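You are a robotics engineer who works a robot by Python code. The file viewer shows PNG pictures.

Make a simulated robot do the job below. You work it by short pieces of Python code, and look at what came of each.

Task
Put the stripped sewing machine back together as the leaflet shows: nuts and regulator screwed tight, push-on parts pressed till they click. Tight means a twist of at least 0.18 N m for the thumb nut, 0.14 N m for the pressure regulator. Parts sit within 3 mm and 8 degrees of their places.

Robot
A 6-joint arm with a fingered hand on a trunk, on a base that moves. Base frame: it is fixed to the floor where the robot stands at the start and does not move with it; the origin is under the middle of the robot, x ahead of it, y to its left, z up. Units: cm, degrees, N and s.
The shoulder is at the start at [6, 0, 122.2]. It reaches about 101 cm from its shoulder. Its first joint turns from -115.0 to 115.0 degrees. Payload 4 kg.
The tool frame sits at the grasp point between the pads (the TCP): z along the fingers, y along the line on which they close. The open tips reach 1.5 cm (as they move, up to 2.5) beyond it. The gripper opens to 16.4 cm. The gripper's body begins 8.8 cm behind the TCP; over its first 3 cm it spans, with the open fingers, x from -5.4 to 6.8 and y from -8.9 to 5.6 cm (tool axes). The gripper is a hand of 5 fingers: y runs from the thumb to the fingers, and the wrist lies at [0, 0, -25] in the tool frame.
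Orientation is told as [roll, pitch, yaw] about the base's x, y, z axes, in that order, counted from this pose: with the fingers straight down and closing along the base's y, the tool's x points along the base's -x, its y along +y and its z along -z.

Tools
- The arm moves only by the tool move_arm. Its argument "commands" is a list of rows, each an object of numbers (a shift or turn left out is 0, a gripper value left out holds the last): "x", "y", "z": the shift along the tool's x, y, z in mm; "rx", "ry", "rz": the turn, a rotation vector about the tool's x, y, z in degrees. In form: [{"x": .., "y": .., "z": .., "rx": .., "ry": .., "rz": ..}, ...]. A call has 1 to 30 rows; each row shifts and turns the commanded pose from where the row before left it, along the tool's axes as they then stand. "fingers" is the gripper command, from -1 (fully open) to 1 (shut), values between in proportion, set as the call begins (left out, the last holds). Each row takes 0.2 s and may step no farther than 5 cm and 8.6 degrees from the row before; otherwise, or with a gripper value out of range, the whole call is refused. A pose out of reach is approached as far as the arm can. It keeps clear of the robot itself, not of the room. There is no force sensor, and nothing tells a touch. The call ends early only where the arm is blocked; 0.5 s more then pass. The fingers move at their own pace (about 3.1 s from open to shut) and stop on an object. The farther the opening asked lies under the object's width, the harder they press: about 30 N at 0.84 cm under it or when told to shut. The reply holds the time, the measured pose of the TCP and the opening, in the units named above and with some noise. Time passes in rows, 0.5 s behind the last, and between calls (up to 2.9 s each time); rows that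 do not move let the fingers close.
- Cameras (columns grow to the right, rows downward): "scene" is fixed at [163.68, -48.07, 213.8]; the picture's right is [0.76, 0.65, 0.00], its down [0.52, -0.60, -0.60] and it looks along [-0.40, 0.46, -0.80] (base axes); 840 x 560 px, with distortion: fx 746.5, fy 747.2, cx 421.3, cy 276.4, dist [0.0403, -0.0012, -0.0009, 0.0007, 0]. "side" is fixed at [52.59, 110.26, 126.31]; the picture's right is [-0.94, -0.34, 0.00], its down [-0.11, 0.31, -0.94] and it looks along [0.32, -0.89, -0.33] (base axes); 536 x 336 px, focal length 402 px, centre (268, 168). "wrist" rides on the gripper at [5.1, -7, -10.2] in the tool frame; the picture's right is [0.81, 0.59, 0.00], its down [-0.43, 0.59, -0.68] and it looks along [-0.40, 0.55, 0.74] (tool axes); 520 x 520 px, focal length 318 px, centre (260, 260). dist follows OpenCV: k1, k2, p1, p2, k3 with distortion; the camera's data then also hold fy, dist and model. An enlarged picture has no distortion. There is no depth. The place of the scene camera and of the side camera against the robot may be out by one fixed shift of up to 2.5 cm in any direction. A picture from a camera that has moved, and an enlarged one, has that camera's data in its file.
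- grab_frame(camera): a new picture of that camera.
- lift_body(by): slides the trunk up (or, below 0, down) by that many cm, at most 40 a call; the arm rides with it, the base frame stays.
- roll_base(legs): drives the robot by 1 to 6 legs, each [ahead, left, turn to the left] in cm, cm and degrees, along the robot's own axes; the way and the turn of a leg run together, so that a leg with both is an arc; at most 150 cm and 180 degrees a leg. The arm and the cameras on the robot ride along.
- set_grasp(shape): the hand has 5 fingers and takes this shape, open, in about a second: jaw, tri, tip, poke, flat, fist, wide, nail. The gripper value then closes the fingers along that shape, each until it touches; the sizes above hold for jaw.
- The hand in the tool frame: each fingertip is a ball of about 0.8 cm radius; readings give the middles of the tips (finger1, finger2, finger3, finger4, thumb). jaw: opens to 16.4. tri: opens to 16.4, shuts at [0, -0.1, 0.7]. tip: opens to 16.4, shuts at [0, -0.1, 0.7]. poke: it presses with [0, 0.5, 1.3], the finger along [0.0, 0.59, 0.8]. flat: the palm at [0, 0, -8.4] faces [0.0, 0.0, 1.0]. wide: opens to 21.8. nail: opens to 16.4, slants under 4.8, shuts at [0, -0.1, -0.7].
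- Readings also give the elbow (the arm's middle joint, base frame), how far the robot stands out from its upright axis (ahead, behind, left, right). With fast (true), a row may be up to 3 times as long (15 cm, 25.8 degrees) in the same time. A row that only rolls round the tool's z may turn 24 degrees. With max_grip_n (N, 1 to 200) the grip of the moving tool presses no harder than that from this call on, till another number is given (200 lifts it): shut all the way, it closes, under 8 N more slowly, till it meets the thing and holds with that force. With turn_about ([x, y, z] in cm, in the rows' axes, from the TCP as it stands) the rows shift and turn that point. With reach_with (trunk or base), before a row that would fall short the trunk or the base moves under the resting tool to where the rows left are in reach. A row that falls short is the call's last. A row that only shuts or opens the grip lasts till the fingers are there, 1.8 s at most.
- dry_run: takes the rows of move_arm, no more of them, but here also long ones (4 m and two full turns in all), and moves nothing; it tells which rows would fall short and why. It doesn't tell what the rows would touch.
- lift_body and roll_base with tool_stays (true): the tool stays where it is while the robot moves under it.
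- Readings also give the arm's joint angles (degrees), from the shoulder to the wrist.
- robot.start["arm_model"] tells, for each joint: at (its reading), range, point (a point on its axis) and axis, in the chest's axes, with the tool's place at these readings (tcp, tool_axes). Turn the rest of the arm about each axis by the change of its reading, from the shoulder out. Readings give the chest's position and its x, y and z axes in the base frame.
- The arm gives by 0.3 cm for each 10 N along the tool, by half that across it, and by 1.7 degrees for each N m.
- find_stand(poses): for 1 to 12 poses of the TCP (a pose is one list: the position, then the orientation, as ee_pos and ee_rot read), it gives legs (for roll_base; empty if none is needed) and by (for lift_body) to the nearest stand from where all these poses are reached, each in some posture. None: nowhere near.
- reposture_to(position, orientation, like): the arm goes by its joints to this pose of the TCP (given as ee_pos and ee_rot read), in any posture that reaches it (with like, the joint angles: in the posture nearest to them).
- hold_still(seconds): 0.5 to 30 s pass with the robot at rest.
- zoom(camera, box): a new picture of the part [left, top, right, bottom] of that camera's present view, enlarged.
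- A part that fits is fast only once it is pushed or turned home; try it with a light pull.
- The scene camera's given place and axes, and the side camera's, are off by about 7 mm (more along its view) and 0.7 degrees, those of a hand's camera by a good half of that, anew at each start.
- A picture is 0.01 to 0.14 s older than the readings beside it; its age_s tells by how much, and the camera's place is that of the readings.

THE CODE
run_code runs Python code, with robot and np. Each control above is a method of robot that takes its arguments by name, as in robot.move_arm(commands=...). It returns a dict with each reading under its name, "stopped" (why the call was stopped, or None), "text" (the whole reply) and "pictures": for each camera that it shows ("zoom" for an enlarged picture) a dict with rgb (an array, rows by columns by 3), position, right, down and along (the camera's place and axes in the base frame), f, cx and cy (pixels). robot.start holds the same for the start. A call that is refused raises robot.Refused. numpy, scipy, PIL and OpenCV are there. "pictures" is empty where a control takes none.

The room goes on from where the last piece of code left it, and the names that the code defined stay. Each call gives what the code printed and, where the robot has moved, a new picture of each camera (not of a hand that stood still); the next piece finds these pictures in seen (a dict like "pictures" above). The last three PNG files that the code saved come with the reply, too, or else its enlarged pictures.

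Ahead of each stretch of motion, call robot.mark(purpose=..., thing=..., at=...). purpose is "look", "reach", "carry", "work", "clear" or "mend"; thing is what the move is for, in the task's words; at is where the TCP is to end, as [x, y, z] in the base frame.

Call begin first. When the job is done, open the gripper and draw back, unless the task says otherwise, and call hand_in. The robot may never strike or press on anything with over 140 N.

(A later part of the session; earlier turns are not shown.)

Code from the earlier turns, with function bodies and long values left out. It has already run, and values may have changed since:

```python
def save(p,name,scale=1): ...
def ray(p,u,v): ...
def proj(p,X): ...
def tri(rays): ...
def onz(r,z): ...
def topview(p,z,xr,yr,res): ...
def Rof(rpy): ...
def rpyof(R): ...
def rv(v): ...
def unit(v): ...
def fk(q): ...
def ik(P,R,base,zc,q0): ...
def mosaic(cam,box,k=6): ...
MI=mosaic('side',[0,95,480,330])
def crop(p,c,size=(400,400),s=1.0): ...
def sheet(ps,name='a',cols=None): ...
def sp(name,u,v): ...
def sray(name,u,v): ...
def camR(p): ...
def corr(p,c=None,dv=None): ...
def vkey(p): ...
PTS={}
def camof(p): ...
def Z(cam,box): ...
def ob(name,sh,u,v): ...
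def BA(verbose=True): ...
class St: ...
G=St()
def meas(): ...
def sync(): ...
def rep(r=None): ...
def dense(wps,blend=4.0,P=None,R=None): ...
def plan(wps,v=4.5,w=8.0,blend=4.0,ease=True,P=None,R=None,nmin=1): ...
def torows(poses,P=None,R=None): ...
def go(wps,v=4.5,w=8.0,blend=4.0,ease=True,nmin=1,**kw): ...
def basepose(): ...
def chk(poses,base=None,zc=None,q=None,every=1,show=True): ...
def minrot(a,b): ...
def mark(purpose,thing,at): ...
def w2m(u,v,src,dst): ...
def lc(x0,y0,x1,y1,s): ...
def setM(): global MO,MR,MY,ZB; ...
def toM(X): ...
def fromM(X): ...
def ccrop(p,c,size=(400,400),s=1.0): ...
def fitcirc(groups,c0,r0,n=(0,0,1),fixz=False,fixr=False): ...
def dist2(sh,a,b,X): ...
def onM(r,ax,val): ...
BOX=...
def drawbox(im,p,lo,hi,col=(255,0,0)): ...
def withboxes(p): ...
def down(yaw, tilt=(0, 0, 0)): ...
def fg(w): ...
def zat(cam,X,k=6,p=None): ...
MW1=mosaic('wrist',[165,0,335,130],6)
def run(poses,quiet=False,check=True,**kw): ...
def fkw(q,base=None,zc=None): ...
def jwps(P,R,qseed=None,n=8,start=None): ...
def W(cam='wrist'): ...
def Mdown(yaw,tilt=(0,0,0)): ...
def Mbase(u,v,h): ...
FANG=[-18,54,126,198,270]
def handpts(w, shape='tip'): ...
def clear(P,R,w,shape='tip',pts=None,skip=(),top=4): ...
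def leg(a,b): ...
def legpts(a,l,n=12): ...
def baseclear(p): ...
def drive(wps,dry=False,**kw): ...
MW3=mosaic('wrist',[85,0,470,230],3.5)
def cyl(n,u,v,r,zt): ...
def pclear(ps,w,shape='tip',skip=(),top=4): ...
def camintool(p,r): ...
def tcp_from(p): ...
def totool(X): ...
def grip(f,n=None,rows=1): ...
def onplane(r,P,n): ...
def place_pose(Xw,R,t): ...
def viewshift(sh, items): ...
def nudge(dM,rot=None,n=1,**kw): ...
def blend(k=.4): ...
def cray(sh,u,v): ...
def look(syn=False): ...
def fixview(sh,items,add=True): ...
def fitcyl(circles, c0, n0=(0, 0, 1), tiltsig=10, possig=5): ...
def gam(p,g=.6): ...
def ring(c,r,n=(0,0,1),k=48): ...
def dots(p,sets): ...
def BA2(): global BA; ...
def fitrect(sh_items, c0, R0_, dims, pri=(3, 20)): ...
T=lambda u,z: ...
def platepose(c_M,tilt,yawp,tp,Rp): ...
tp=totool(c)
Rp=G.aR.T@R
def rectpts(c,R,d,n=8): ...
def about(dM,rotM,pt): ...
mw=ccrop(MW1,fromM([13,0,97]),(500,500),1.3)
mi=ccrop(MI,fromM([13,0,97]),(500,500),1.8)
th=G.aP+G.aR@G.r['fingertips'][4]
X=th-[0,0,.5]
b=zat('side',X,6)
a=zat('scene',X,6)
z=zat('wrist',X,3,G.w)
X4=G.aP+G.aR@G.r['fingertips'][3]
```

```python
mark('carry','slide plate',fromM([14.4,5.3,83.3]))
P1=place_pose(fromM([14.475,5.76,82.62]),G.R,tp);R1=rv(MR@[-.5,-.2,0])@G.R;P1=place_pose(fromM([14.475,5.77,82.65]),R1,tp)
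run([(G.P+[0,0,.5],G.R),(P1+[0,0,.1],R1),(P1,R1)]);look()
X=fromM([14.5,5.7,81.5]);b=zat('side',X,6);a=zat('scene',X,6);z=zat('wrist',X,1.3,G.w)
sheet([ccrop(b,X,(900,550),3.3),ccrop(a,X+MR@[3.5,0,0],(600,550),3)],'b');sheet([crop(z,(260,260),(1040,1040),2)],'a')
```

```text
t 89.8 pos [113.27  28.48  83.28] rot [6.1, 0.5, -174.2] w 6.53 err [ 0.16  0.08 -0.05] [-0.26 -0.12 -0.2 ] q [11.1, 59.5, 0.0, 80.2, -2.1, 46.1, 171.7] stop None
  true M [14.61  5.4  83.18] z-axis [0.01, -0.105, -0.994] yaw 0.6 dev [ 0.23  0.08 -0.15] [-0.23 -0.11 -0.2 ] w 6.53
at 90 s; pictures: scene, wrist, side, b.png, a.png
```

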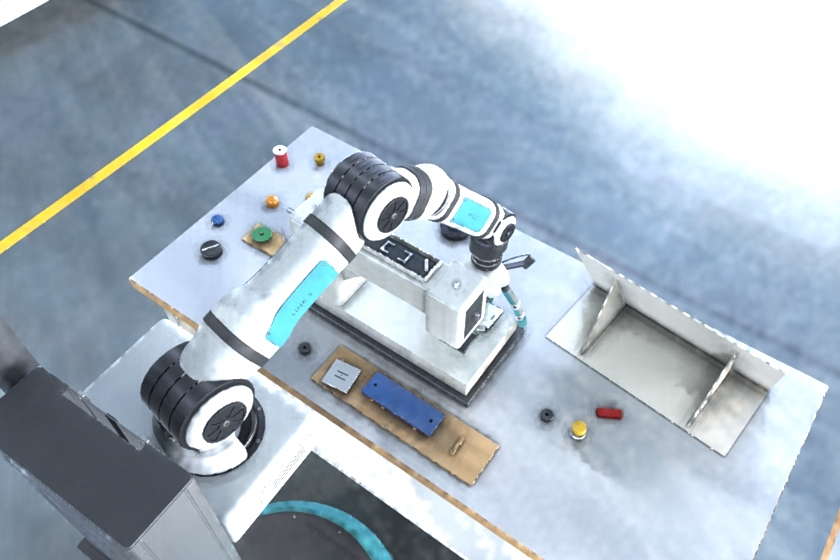

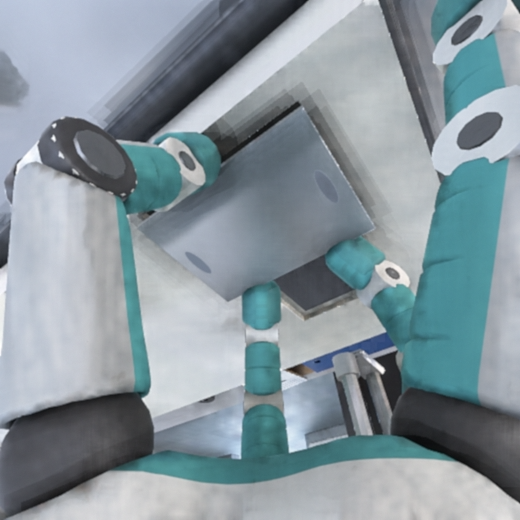

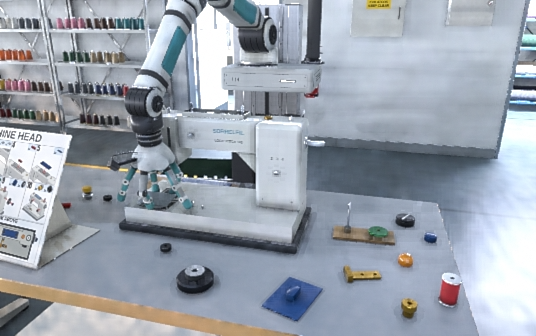

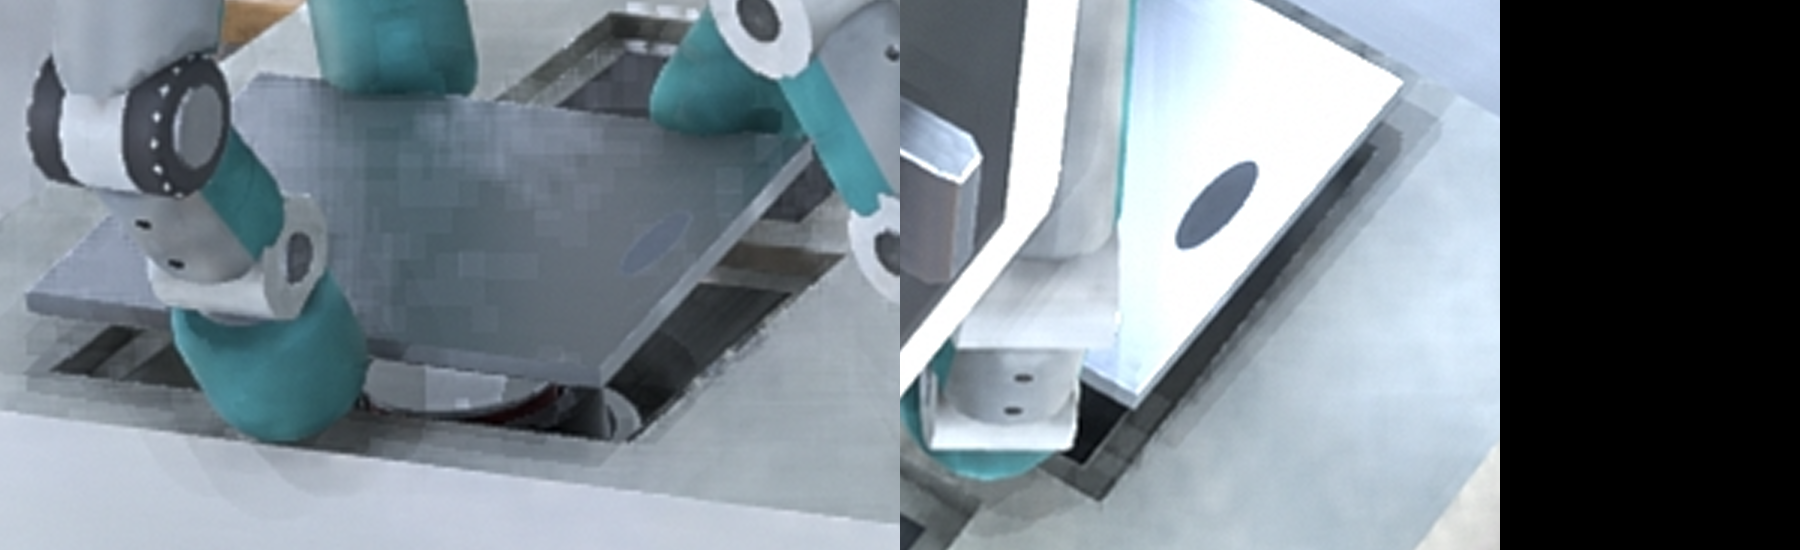

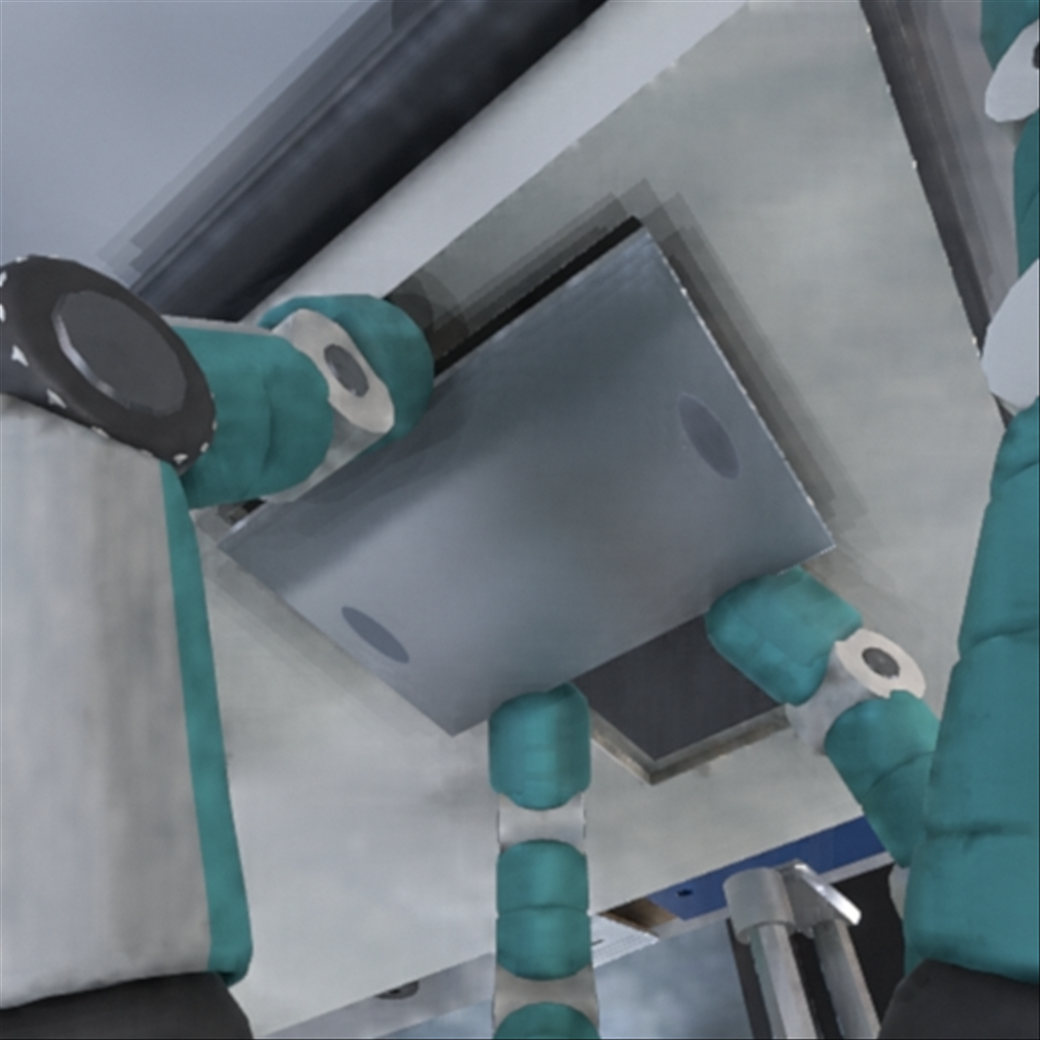

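```python
c2,R2=fitrect([('b',(26,294),(1,1)),('b',(597,371),(-1,1)),('b',(260,73),(1,-1)),('b',(1403,80),(1,1)),('b',(1134,395),(1,-1))],G.aP+G.aR@tp,G.aR@Rp,(8.16,5.96),pri=(3,.3))
fixview('a',[('slFL',(635,216)),('npBR',(651,785)),('slFR',(218,513))],add=False)
print(toM(G.aP+G.aR@tp),(G.aR@Rp)[:,0]@MR)
```

```text
rect c [14.61  6.02 82.46] normal [-0.01, 0.114, 0.993] yaw 0.00 res 0.049
  view shift M [-0.08 -0.08 -0.17] res 0.091
  tcp [14.53  5.32 83.01] dev [ 0.15 -0.01 -0.32]
[14.63  5.76 82.33] [ 1. -0.  0.]
at 90 s; pictures: none, as the robot has not moved
```

```python
nudge([-.14,-.26,0],n=2);look();print(G.r['joint angles'])
X=fromM([14.5,5.7,81.5]);b=zat('side',X,6);a=zat('scene',X,6)
sheet([ccrop(b,X,(900,550),3.3),ccrop(a,X+MR@[3.5,0,0],(600,550),3)],'b')
```

```text
true M [14.48  5.39 83.24] z-axis [0.007, -0.112, -0.994] yaw 0.7 dev [ 0.24  0.33 -0.09] [-0.6   0.06 -0.11] w 6.52
[11.1, 59.5, 0.0, 80.2, -1.9, 46.4, 171.5]
at 91 s; pictures: scene, wrist, side, b.png
```

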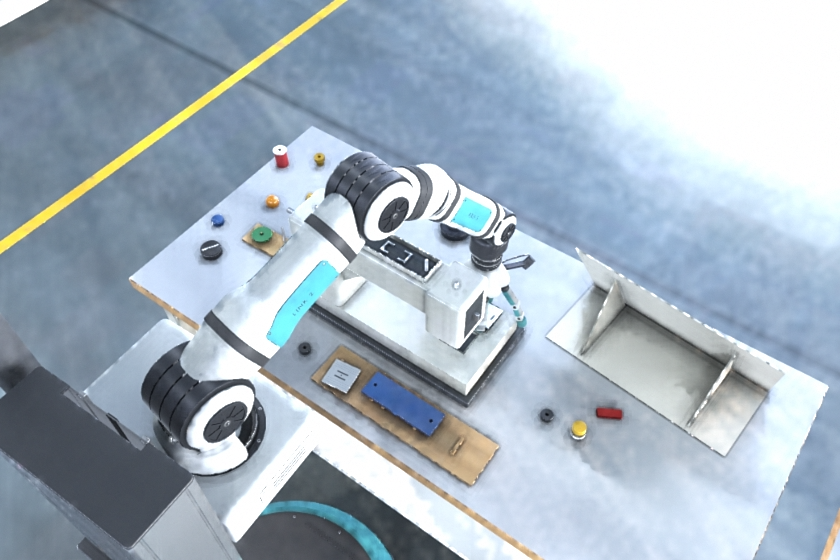

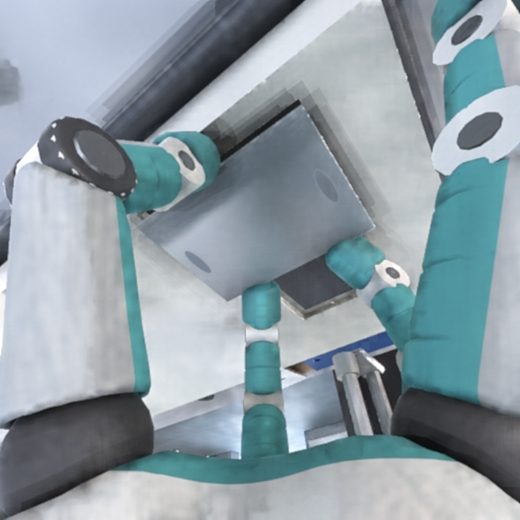

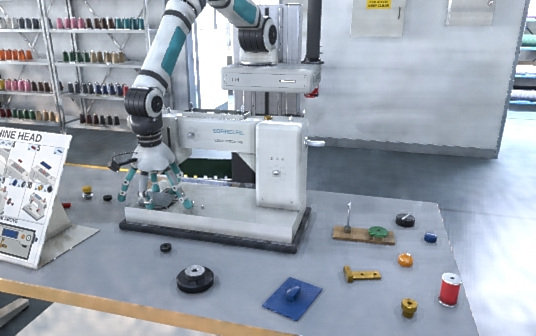

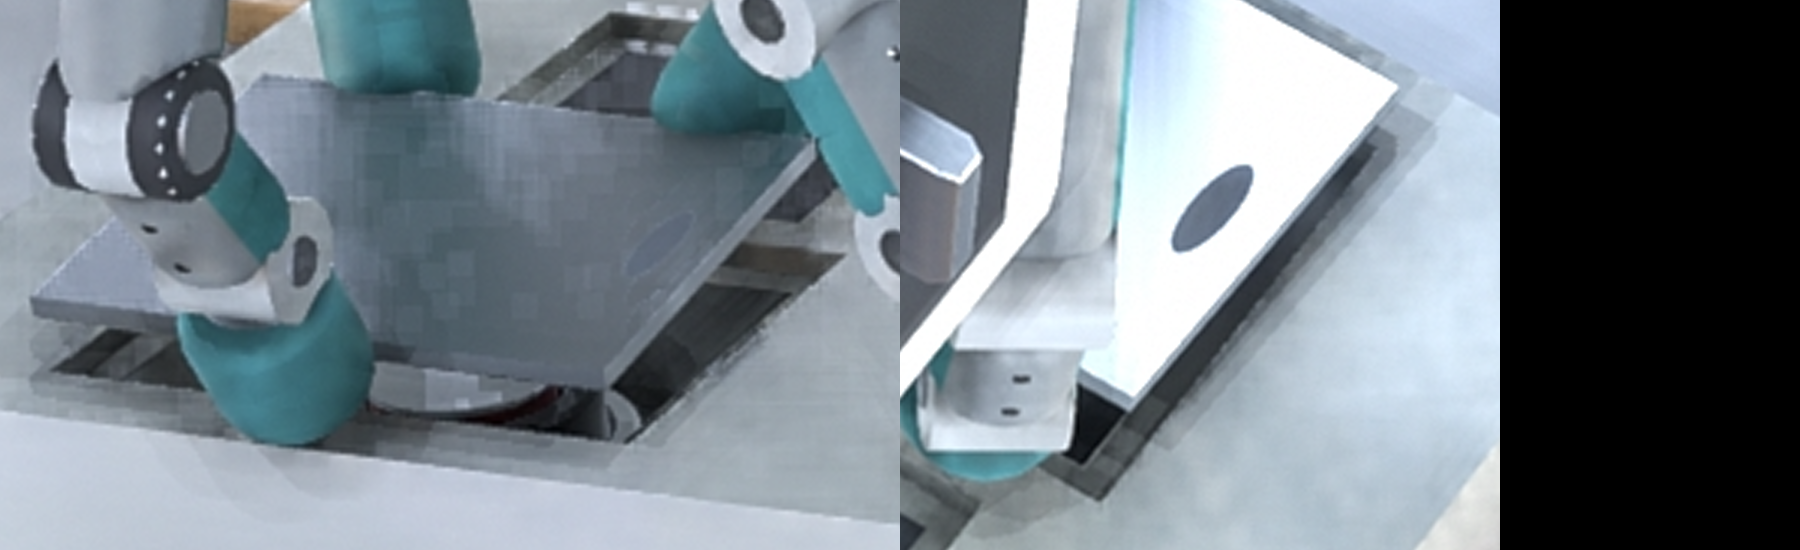

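```python
BOX['head']=([10.8,-10,89.9],[19,0.6,102.9])
nudge([0,.3,-.05],n=1)
mark('clear','slide plate',G.P)
grip(fg(7.25));look()
X=fromM([14.5,5.7,81.2]);b=zat('side',X,6);a=zat('scene',X,6);z=zat('wrist',X,1.3,G.w)
sheet([ccrop(b,X,(900,550),3.3),ccrop(a,X+MR@[3.5,0,0],(600,550),3)],'b');sheet([crop(z,(260,260),(1040,1040),2)],'a')
```

```text
w 7.03 [[8.87, -2.9, 0.49], [2.49, 3.33, 0.62], [-2.47, 3.12, 0.57], [-9.79, -3.23, 0.1], [0.03, -4.28, 0.58]] None 92.6
  true M [14.47  5.61 83.12] z-axis [0.008, -0.106, -0.994] yaw 0.6 dev [ 0.23  0.25 -0.15] [-0.24  0.04 -0.13] w 7.03
at 93 s; pictures: scene, wrist, side, b.png, a.png
```

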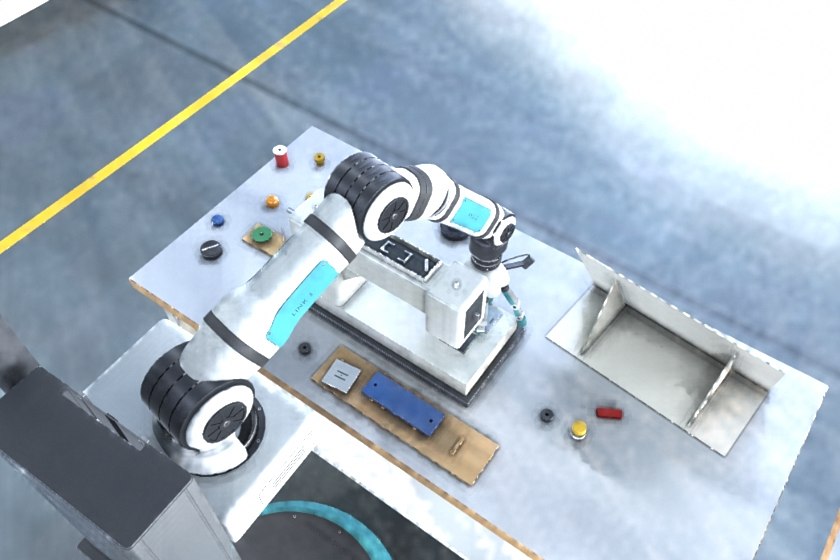

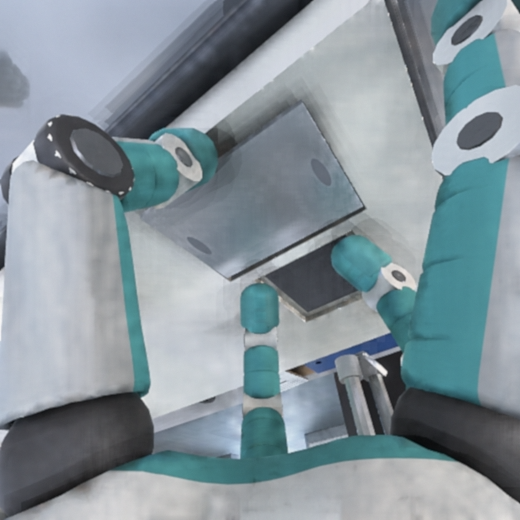

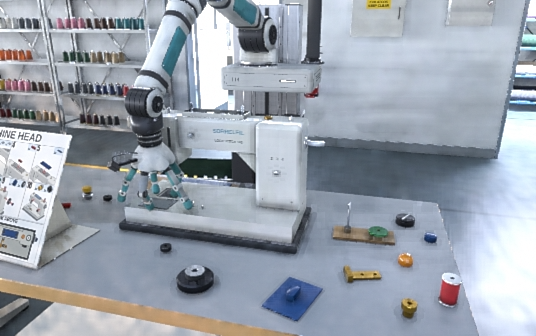

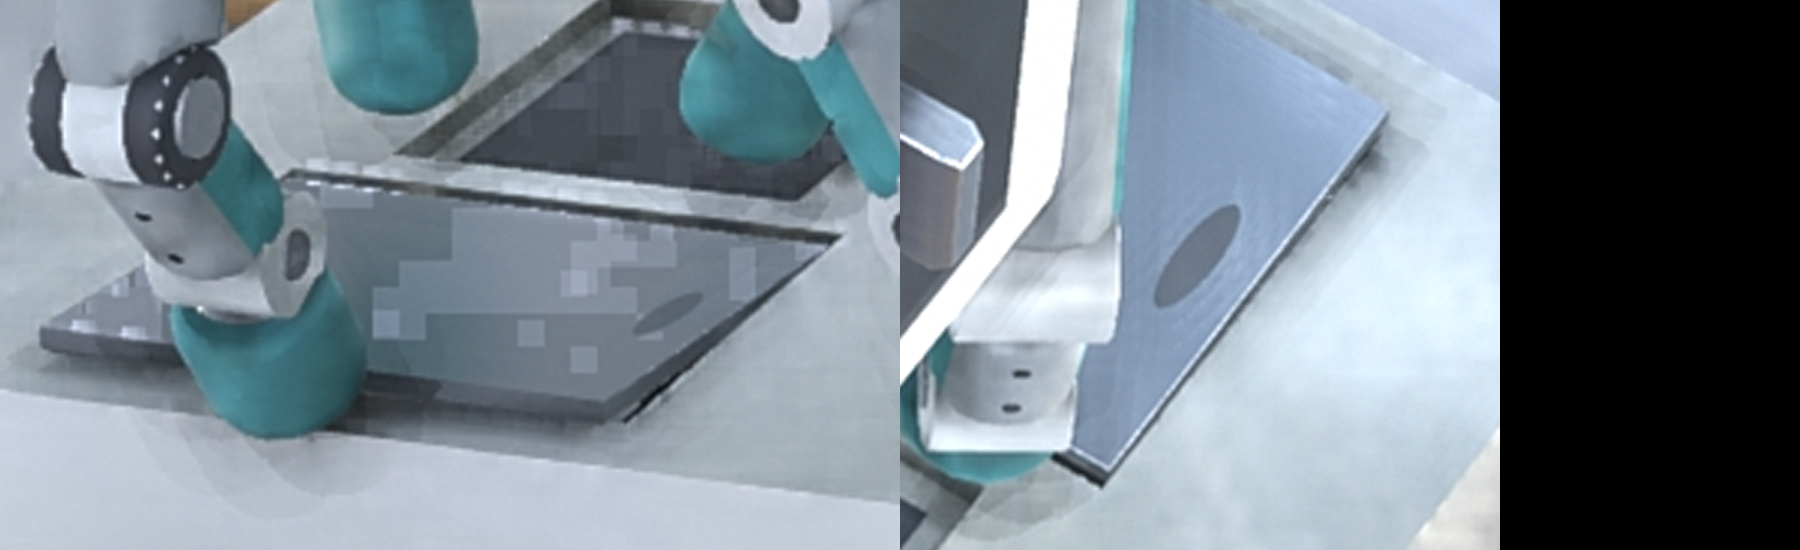

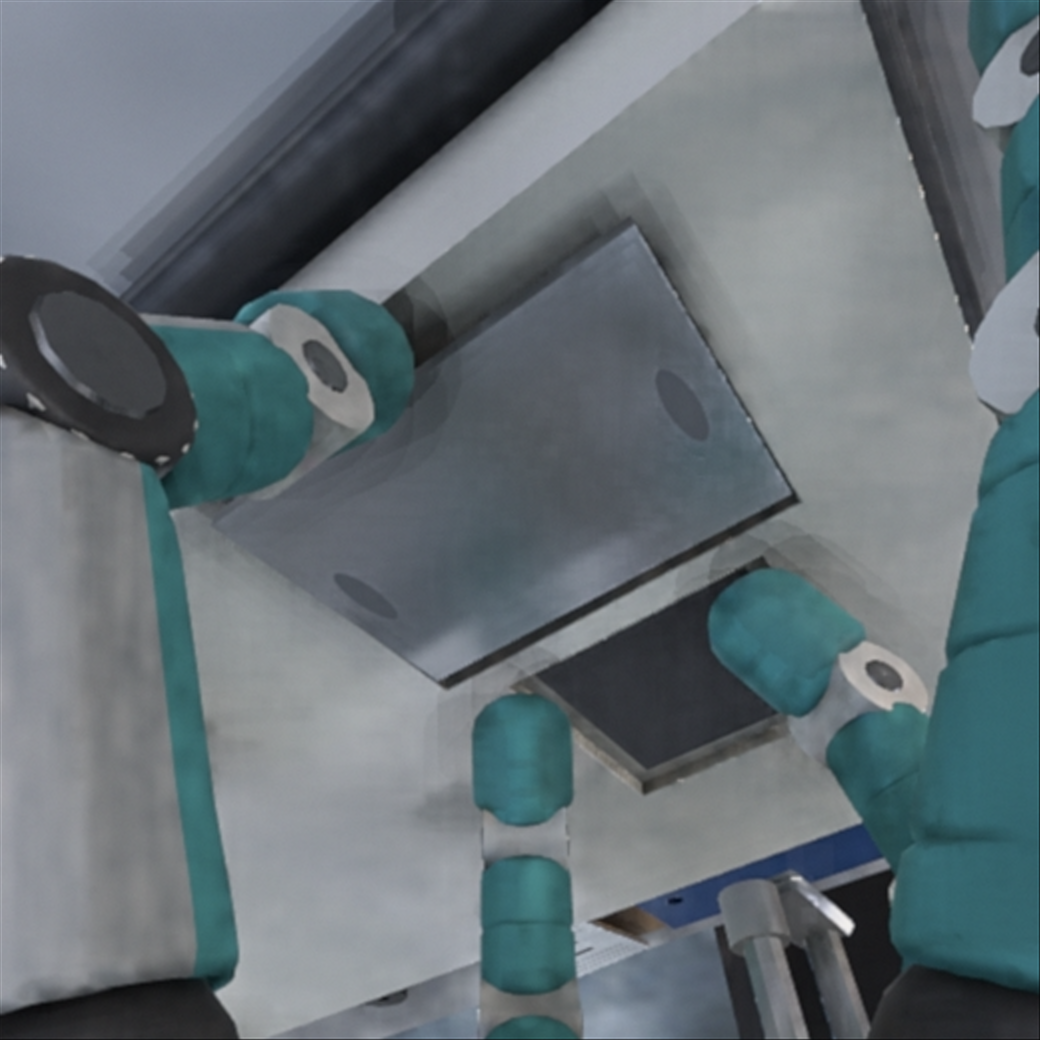

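```python
mark('work','slide plate',G.P)
nudge([0,0,-.06],n=1,fingers=fg(5.7),max_grip_n=6);look();print(G.r['fingertips'])
X=fromM([14.5,5.7,81.2]);b=zat('side',X,6);a=zat('scene',X,6)
sheet([ccrop(b,X,(900,550),3.3),ccrop(a,X+MR@[3.5,0,0],(600,550),3)],'b')
```

```text
true M [14.37  5.45 83.25] z-axis [0.008, -0.104, -0.995] yaw 0.6 dev [0.14 0.08 0.04] [-0.17  0.01 -0.17] w 6.04
[[11.15, -3.61, -0.95], [2.33, 3.01, 0.62], [-2.21, 2.9, 0.64], [-11.2, -3.61, -0.97], [-0.02, -3.94, 0.7]]
at 93 s; pictures: scene, wrist, side, b.png
```

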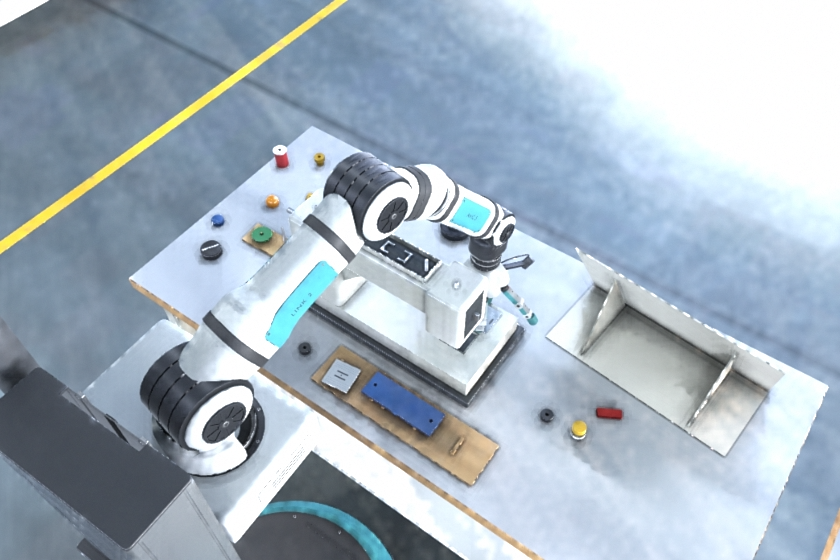

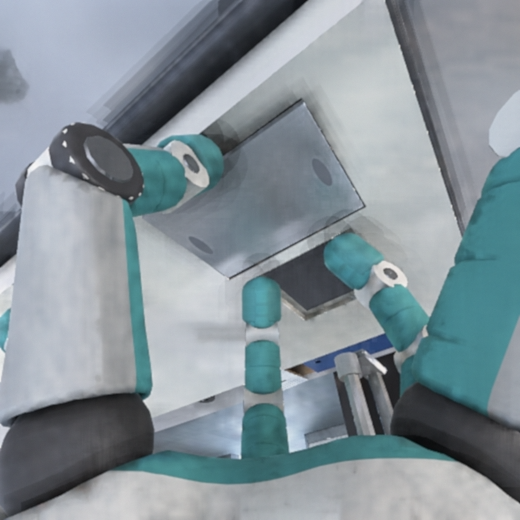

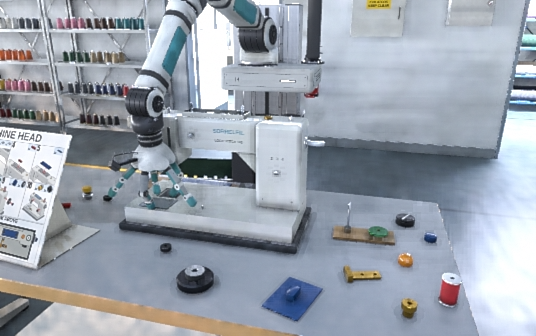

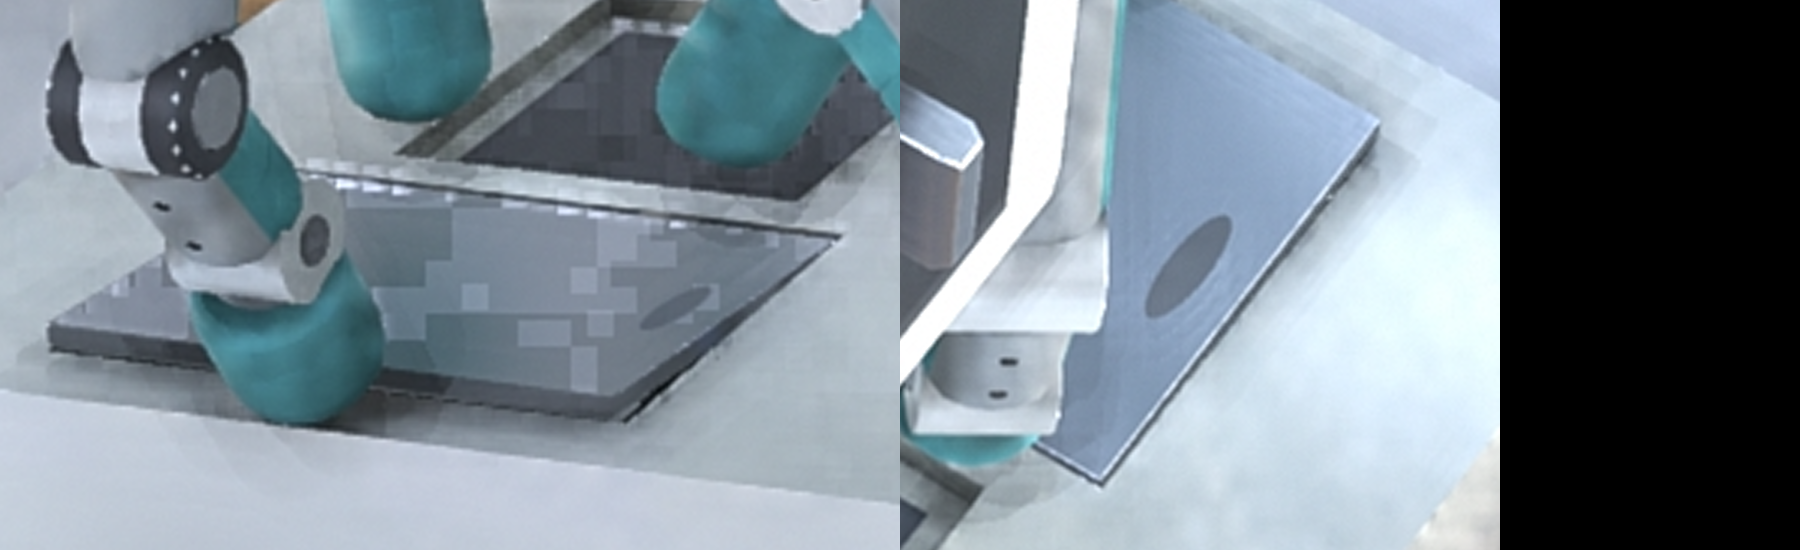

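```python
look();X=fromM([14.5,8.7,81.2]);b=zat('side',X,6);z=zat('wrist',fromM([17,8,81.2]),3,G.w)
sheet([gam(ccrop(b,X,(1000,520),4)),gam(crop(z,(260,260),(520,520)))],'b')
```

```text
true M [14.37  5.45 83.25] z-axis [0.008, -0.104, -0.995] yaw 0.6 dev [0.14 0.08 0.04] [-0.17  0.01 -0.17] w 6.04
at 93 s; pictures: b.png
```

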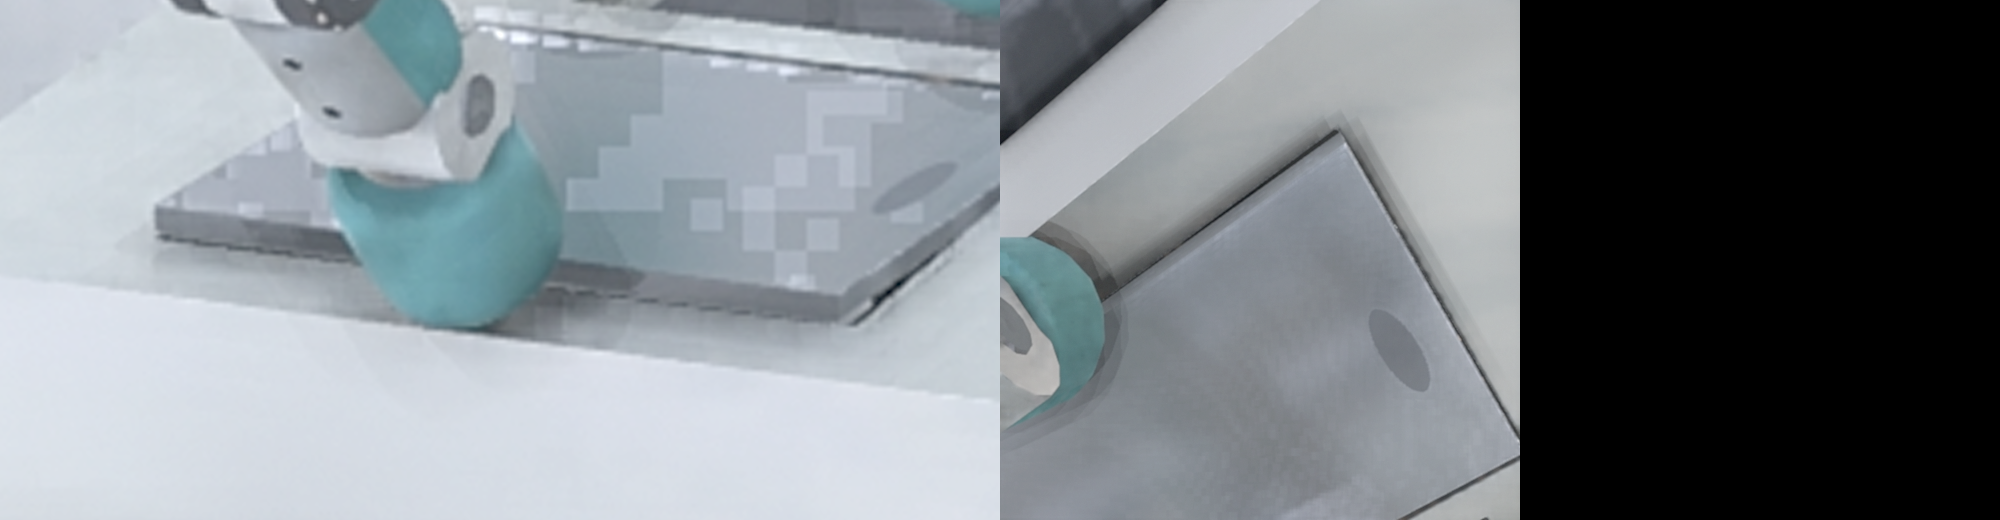

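```python
def handpts(w,shape='tip'):
    S=[];rt=w/2+.8
    for i,a in enumerate(FANG):
        e=np.array([np.cos(np.radians(a)),np.sin(np.radians(a))]);t_=np.array([-e[1],e[0]])
        if shape=='tip' and i in(0,3): ch=[(4.3,-8.3,1.3),(7.7,-4.9,1.05),(10.2,-2.7,1.0),(11.95,-1.1,1.0)]
        else:
            r_=9.4 if(shape=='hold' and i in(0,3)) else rt
            ch=[(4.3,-8.3,1.3),(np.interp(r_,[.8,2.4,3.9,9.4],[4.9,5.5,6.0,7.2]),np.interp(r_,[.8,3.55,9],[-3.6,-3.8,-4.4]),1.25),(r_+np.interp(r_,[.8,3.55,9],[1.7,1.3,-.5]),np.interp(r_,[.8,3.55,9],[-.7,-1.0,-1.4]),1.1),(r_,.7,.98)]
        for a_,b_ in zip(ch,ch[1:]):
            for t in np.linspace(0,1,6):
                r,z,rad=np.array(a_)*(1-t)+np.array(b_)*t;S.append([*(e*r),z,rad,i])
    for z in(-9.7,-11,-12.3):
        for a in range(0,360,15): S.append([4.3*np.cos(np.radians(a)),4.3*np.sin(np.radians(a)),z,1.3,5])
    for z in np.arange(-14,-25,-2.): S.append([0,0,z,4.4,6])
    for t in np.linspace(0,1,5): S.append([*(np.array([5.8,-8.0,-11.2])*(1-t)+np.array([2.8,-3.8,-13.5])*t),2.3 if t==0 else 1.8,7])
    return np.array(S)
npC=toM(PTS['npC']);e=toM(PTS['np4'])-toM(PTS['np1'])+toM(PTS['np3'])-toM(PTS['np2']);yn=np.degrees(np.arctan2(e[1],e[0]));print(npC,yn)
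Rn=Mdown(90+yn);Pn=place_pose(fromM([npC[0],npC[1],76.79]),Rn,[0,-.5,.62])
P1=G.P+MR@[0,-.03,-.22]
ps=[(P1,G.R),(P1,G.R)]+plan([(P1+MR@[0,1.2,1.5],None,1),(fromM([14.5,10,92]),None,4),(fromM([14,10,112]),Mdown(25),7),(fromM([4,-12,115]),Mdown(70),7),(fromM([-1.3,-22.5,110]),Mdown(90),7),(fromM([-1.3,-22,104]),Rn)],P=P1,R=G.R)
pclear(ps[3:],6,'tip')
mark('clear','slide plate',ps[-1][0]);run(ps);look()
X=fromM([14.5,5.7,81.0]);b=zat('side',X,6);a=zat('scene',X,6)
sheet([ccrop(b,X,(900,500),3.3),ccrop(a,X+MR@[2,0,0],(600,500),2.5)],'b')
```

```text
[ -1.7  -21.02  76.79] 8.50634683196329
17 rows, ikerr 0.00 q end [ -9.  -2.   0. 143.  -0.  40.  92.] min [-9. -8.  0. 72. -2. 40. 92.] max [ 10.  58.   0. 143.  -0.  66. 172.] [(1.3, 'leaflet', 'f1', 0), (2.28, 'head', 'f3', 0), (2.38, 'head', 'f2', 0), (2.68, 'arm', 'f1', 16)]
t 98.2 pos [100.08  -0.6  103.92] rot [0.4, 0.2, -76.2] w 5.68 err [ 0.09 -0.36 -0.08] [ 0.29 -0.34  0.07] q [-8.7, -3.0, 0.0, 143.2, -0.6, 39.5, 92.4] stop None
  true M [ -1.37 -22.37 103.86] z-axis [0.006, 0.005, -1.0] yaw 98.7 dev [-0.07 -0.37 -0.14] [ 0.26 -0.35  0.17] w 5.68
at 98 s; pictures: scene, wrist, side, b.png
```

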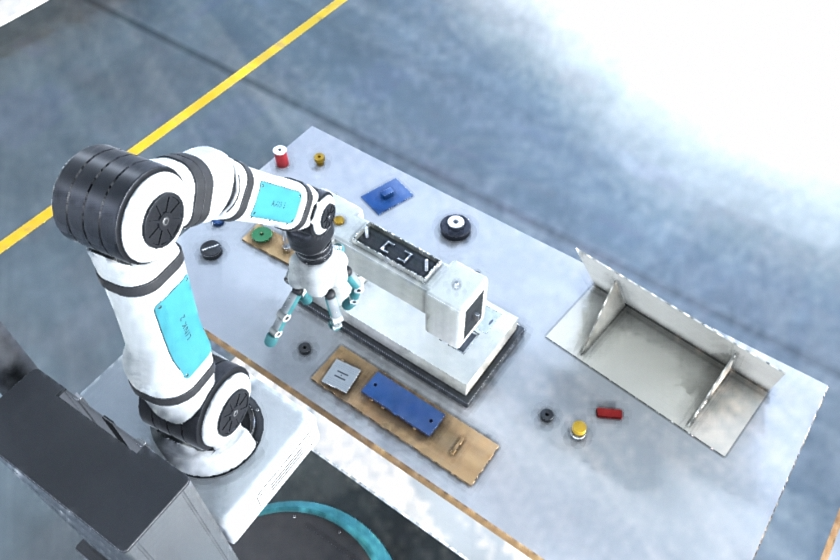

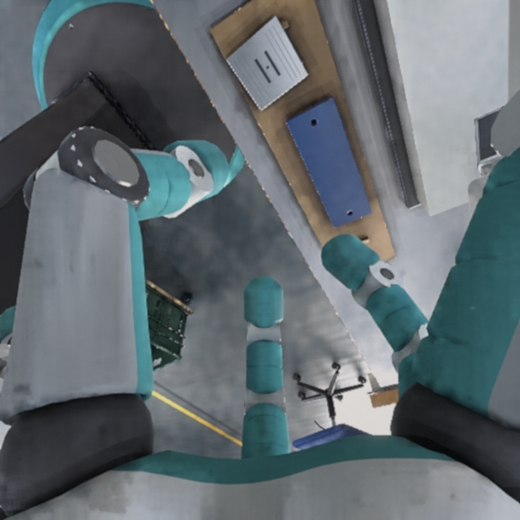

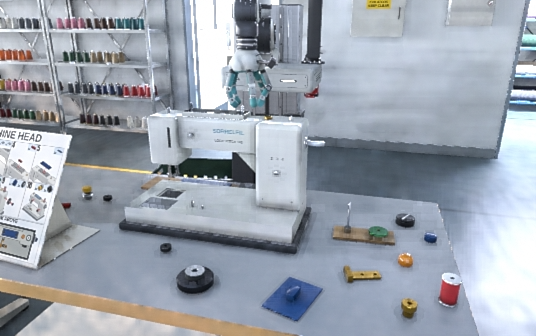

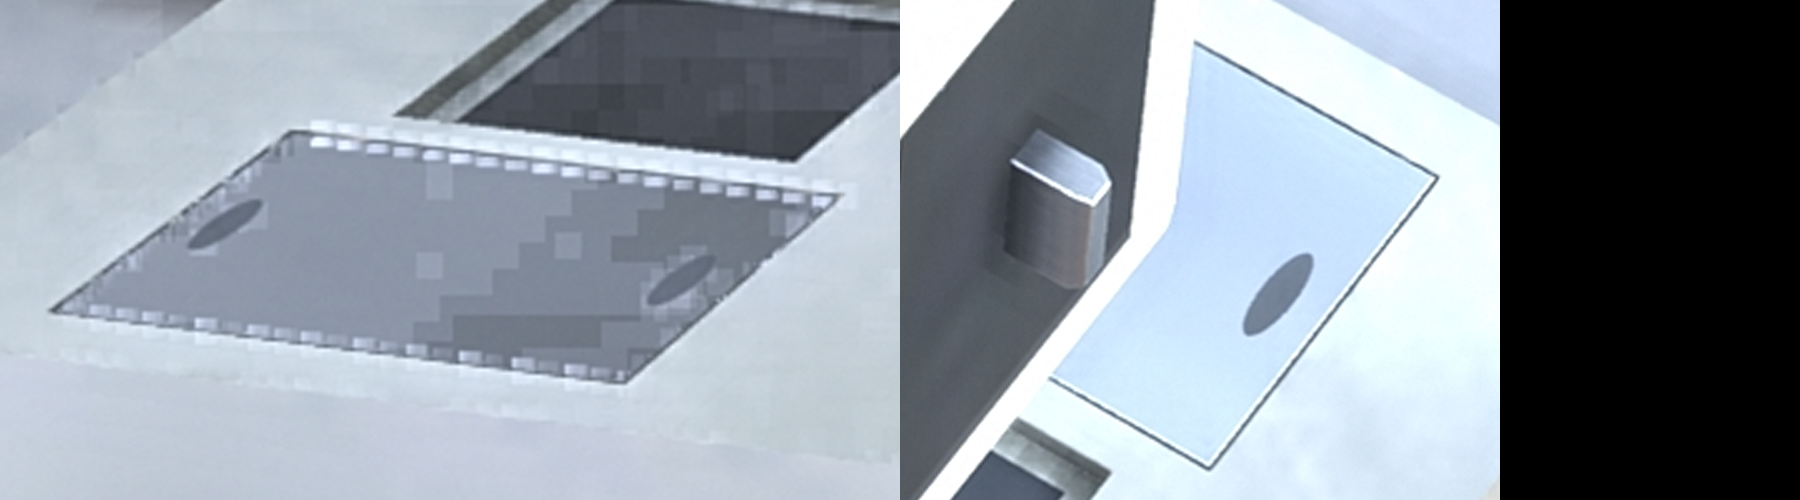

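```python
mark('reach','needle plate',Pn)
G.r=robot.set_grasp(shape='jaw')
ps=plan([(Pn+[0,0,10],Rn,5),(Pn+[0,0,1.8],Rn)],v=3.2)
pclear(ps[:3],16,'jaw');pclear(ps[3:],9,'jaw')
run(ps,fingers=fg(8.3));look();print(G.r['fingertips'])
z=zat('wrist',PTS['npC'],1.5,G.w);sheet([crop(z,(260,260),(1040,1040),2)],'a')
```

```text
3 rows, ikerr 0.00 q end [ -8.  11.   0. 143.  -0.  26.  92.] min [ -9.   1.   0. 143.  -0.  26.  92.] max [ -8.  11.   0. 143.  -0.  36.  92.] [(4.27, 'arm', 'f1', 2), (5.69, 'tray', 'f1', 0), (5.94, 'pillar', 'f1', 2), (5.98, 'arm', 'f2', 2)]
7 rows, ikerr 0.00 q end [ -8.  45.   0. 134.  -1.   1.  92.] min [ -8.  17.   0. 134.  -1.   1.  92.] max [ -8.  45.   0. 142.  -0.  21.  92.] [(0.99, 'cover', 'f2', 6), (1.0, 'nplate', 'f2', 6), (1.25, 'cover', 'f3', 6), (1.26, 'nplate', 'thumb', 6)]
t 101.7 pos [100.28   0.63  78.95] rot [0.2, 0.0, -76.2] w 8.29 err [ 0.3  -0.2  -0.26] [ 0.05 -0.19  0.07] q [-7.7, 44.9, 0.0, 134.3, -11.3, 0.6, 102.1] stop None
  true M [ -1.06 -21.06  78.79] z-axis [0.001, 0.001, -1.0] yaw 98.6 dev [ 0.15 -0.11 -0.42] [ 0.05 -0.06  0.06] w 8.29
[[4.72, -1.5, 0.64], [3.01, 3.98, 0.71], [-2.94, 3.95, 0.53], [-4.67, -1.53, 0.78], [0.0, -5.02, 0.74]]
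at 102 s; pictures: scene, wrist, side, a.png
```

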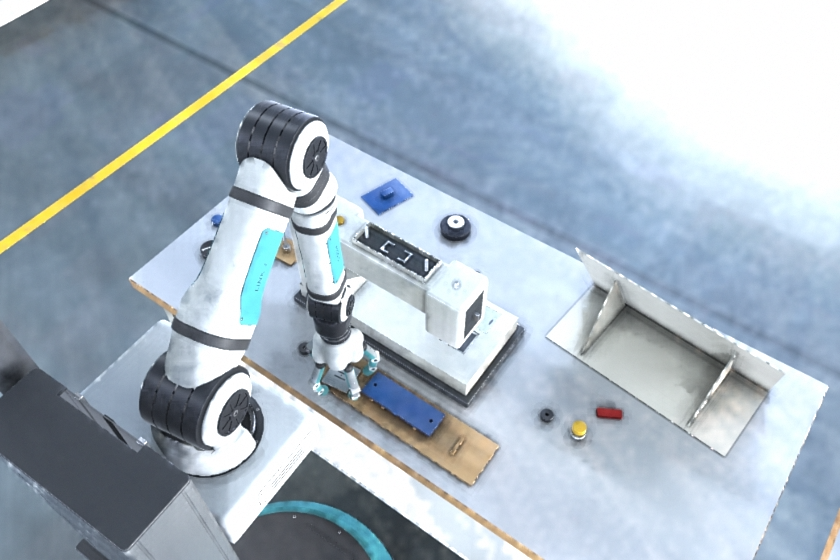

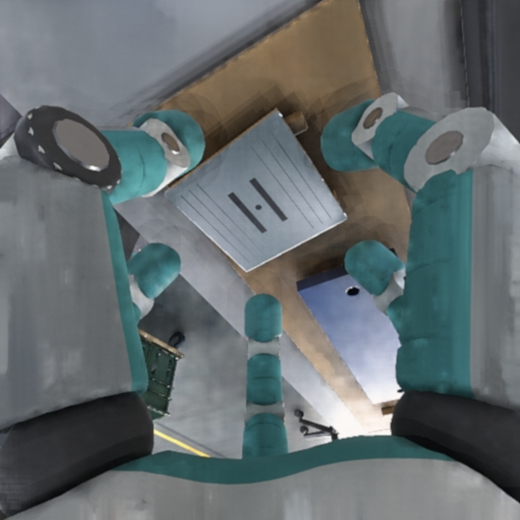

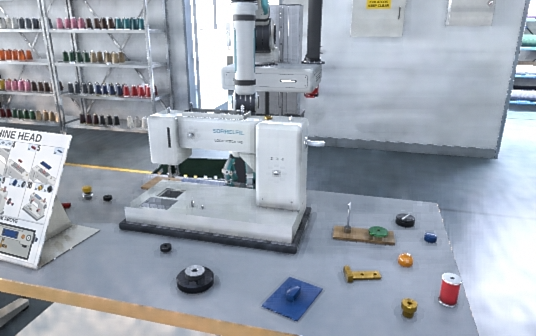

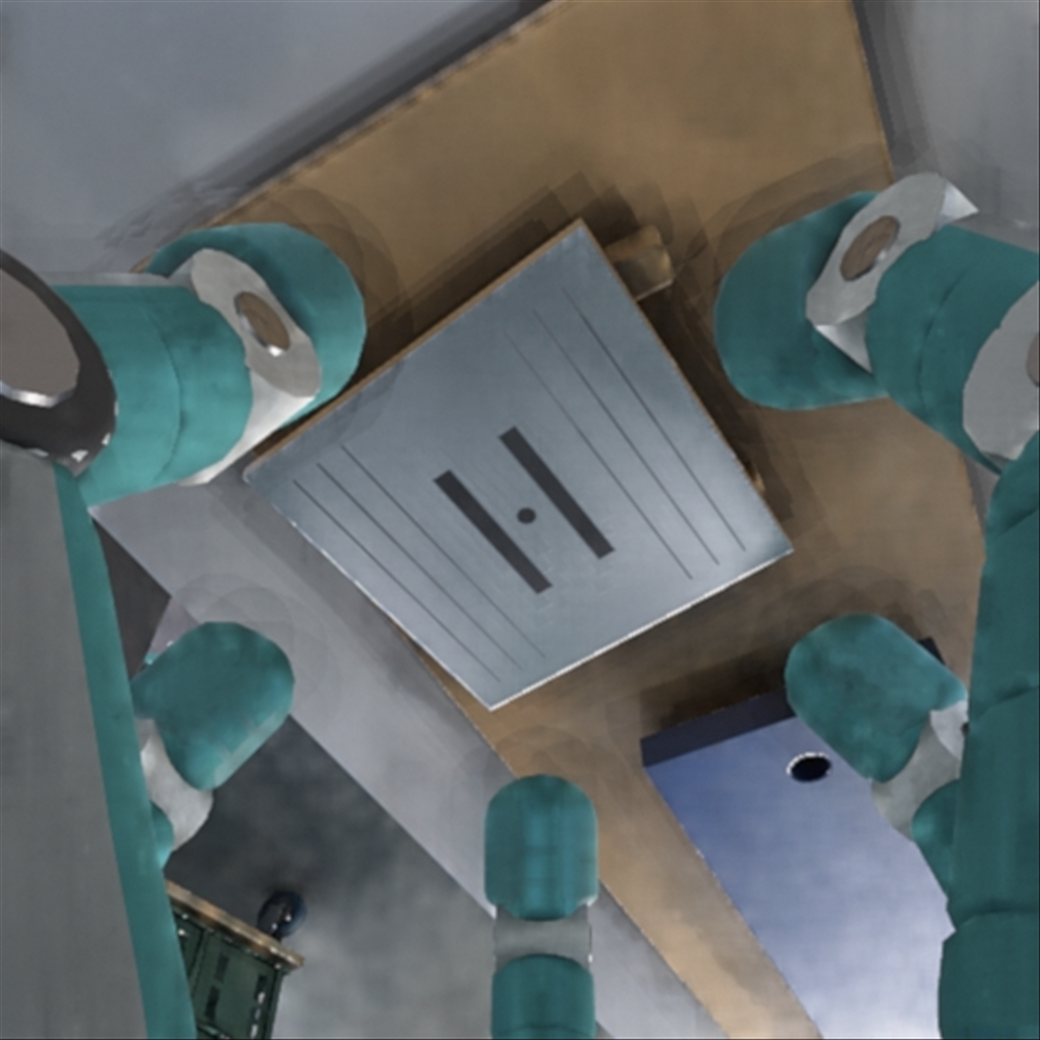

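```python
it=[('np1',(583,222)),('np4',(793,550)),('np3',(492,710)),('np2',(245,478)),('npC',(527,515))]
for n,a in it: ob(n,'a',*a)
BA2();print([toM(PTS[n]) for n,_ in it],[np.linalg.norm(PTS[a]-PTS[b]).round(2) for a,b in[('np1','np4'),('np4','np3'),('np3','np2'),('np2','np1')]])
fixview('a',it,add=False)
c,R=fitrect([('a',(583,222),(-1,1)),('a',(793,550),(1,1)),('a',(492,710),(1,-1)),('a',(245,478),(-1,-1))],PTS['npC'],MR,(5.97,5.97));print(totool(c))
```

```text
rms 0.60 {'scene': array([0.02, 1.22, 1.44, 0.63, 0.03, 0.22]), 'side': array([-0.36,  0.77,  1.28, -0.05, -0.  , -0.2 ]), 'wrist': array([-0.15, -0.03, -0.12, -0.15,  0.03,  0.47])} []
[99.25 21.81  0.  ] 5.202 80.998
[array([ -5.11, -18.43,  76.78]), array([  0.85, -17.62,  76.78]), array([  1.71, -23.52,  76.78]), array([ -4.2 , -24.38,  76.78]), array([ -1.7 , -21.01,  76.79])] [np.float64(6.01), np.float64(5.97), np.float64(5.98), np.float64(6.02)]
  view shift M [ 0.01 -0.07  0.02] res 0.009
  tcp [ -1.01 -21.15  78.81] dev [ 0.16 -0.18 -0.4 ]
  rect c [ -1.69 -20.98  76.78] normal [-0.007, 0.01, 1.0] yaw 8.07 res 0.021
[ 0.26 -0.65  2.03]
at 102 s; pictures: none, as the robot has not moved
```

```python
blend(.9)
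Rn=Mdown(98.1);Pn=place_pose(fromM([-1.7,-20.98,76.78]),Rn,[0,-.47,.66])
go([(Pn,Rn)],v=.6,ease=False,quiet=True);look()
dz=toM(G.aP)[2]-toM(Pn)[2];print(G.r['joint angles'])
if abs(dz)<.2:
    grip(1,10)
    mark('carry','needle plate',fromM([14.5,6,83]))
    go([(G.P+MR@[0,0,2.2],None)],v=.8,ease=False,quiet=True);look();print(G.r['fingertips'])
z=zat('wrist',G.aP-[.5,0,.7],1.5,G.w);sheet([crop(z,(260,260),(1040,1040),2)],'a')
```

```text
true M [ -1.26 -20.79  77.51] z-axis [0.001, -0.003, -1.0] yaw 98.0 dev [-0.02  0.12  0.07] [-0.17 -0.08 -0.1 ] w 8.3
[-8.0, 47.5, 0.0, 132.6, -11.3, 0.0, 103.0]
  w 6.45 [[3.62, -1.18, 0.71], [2.36, 3.34, 0.58], [-2.45, 3.36, 0.7], [-3.75, -1.2, 0.61], [0.07, -4.09, 0.6]] None 103.8
  true M [ -1.32 -20.94  79.73] z-axis [0.004, -0.0, -1.0] yaw 98.1 dev [-0.09 -0.02  0.09] [-0.02 -0.23 -0.03] w 5.9
[[3.2, -0.93, 0.53], [1.7, 2.71, 0.46], [-1.71, 2.68, 0.39], [-3.33, -0.97, 0.61], [0.04, -3.52, 0.5]]
at 105 s; pictures: scene, wrist, side, a.png
```

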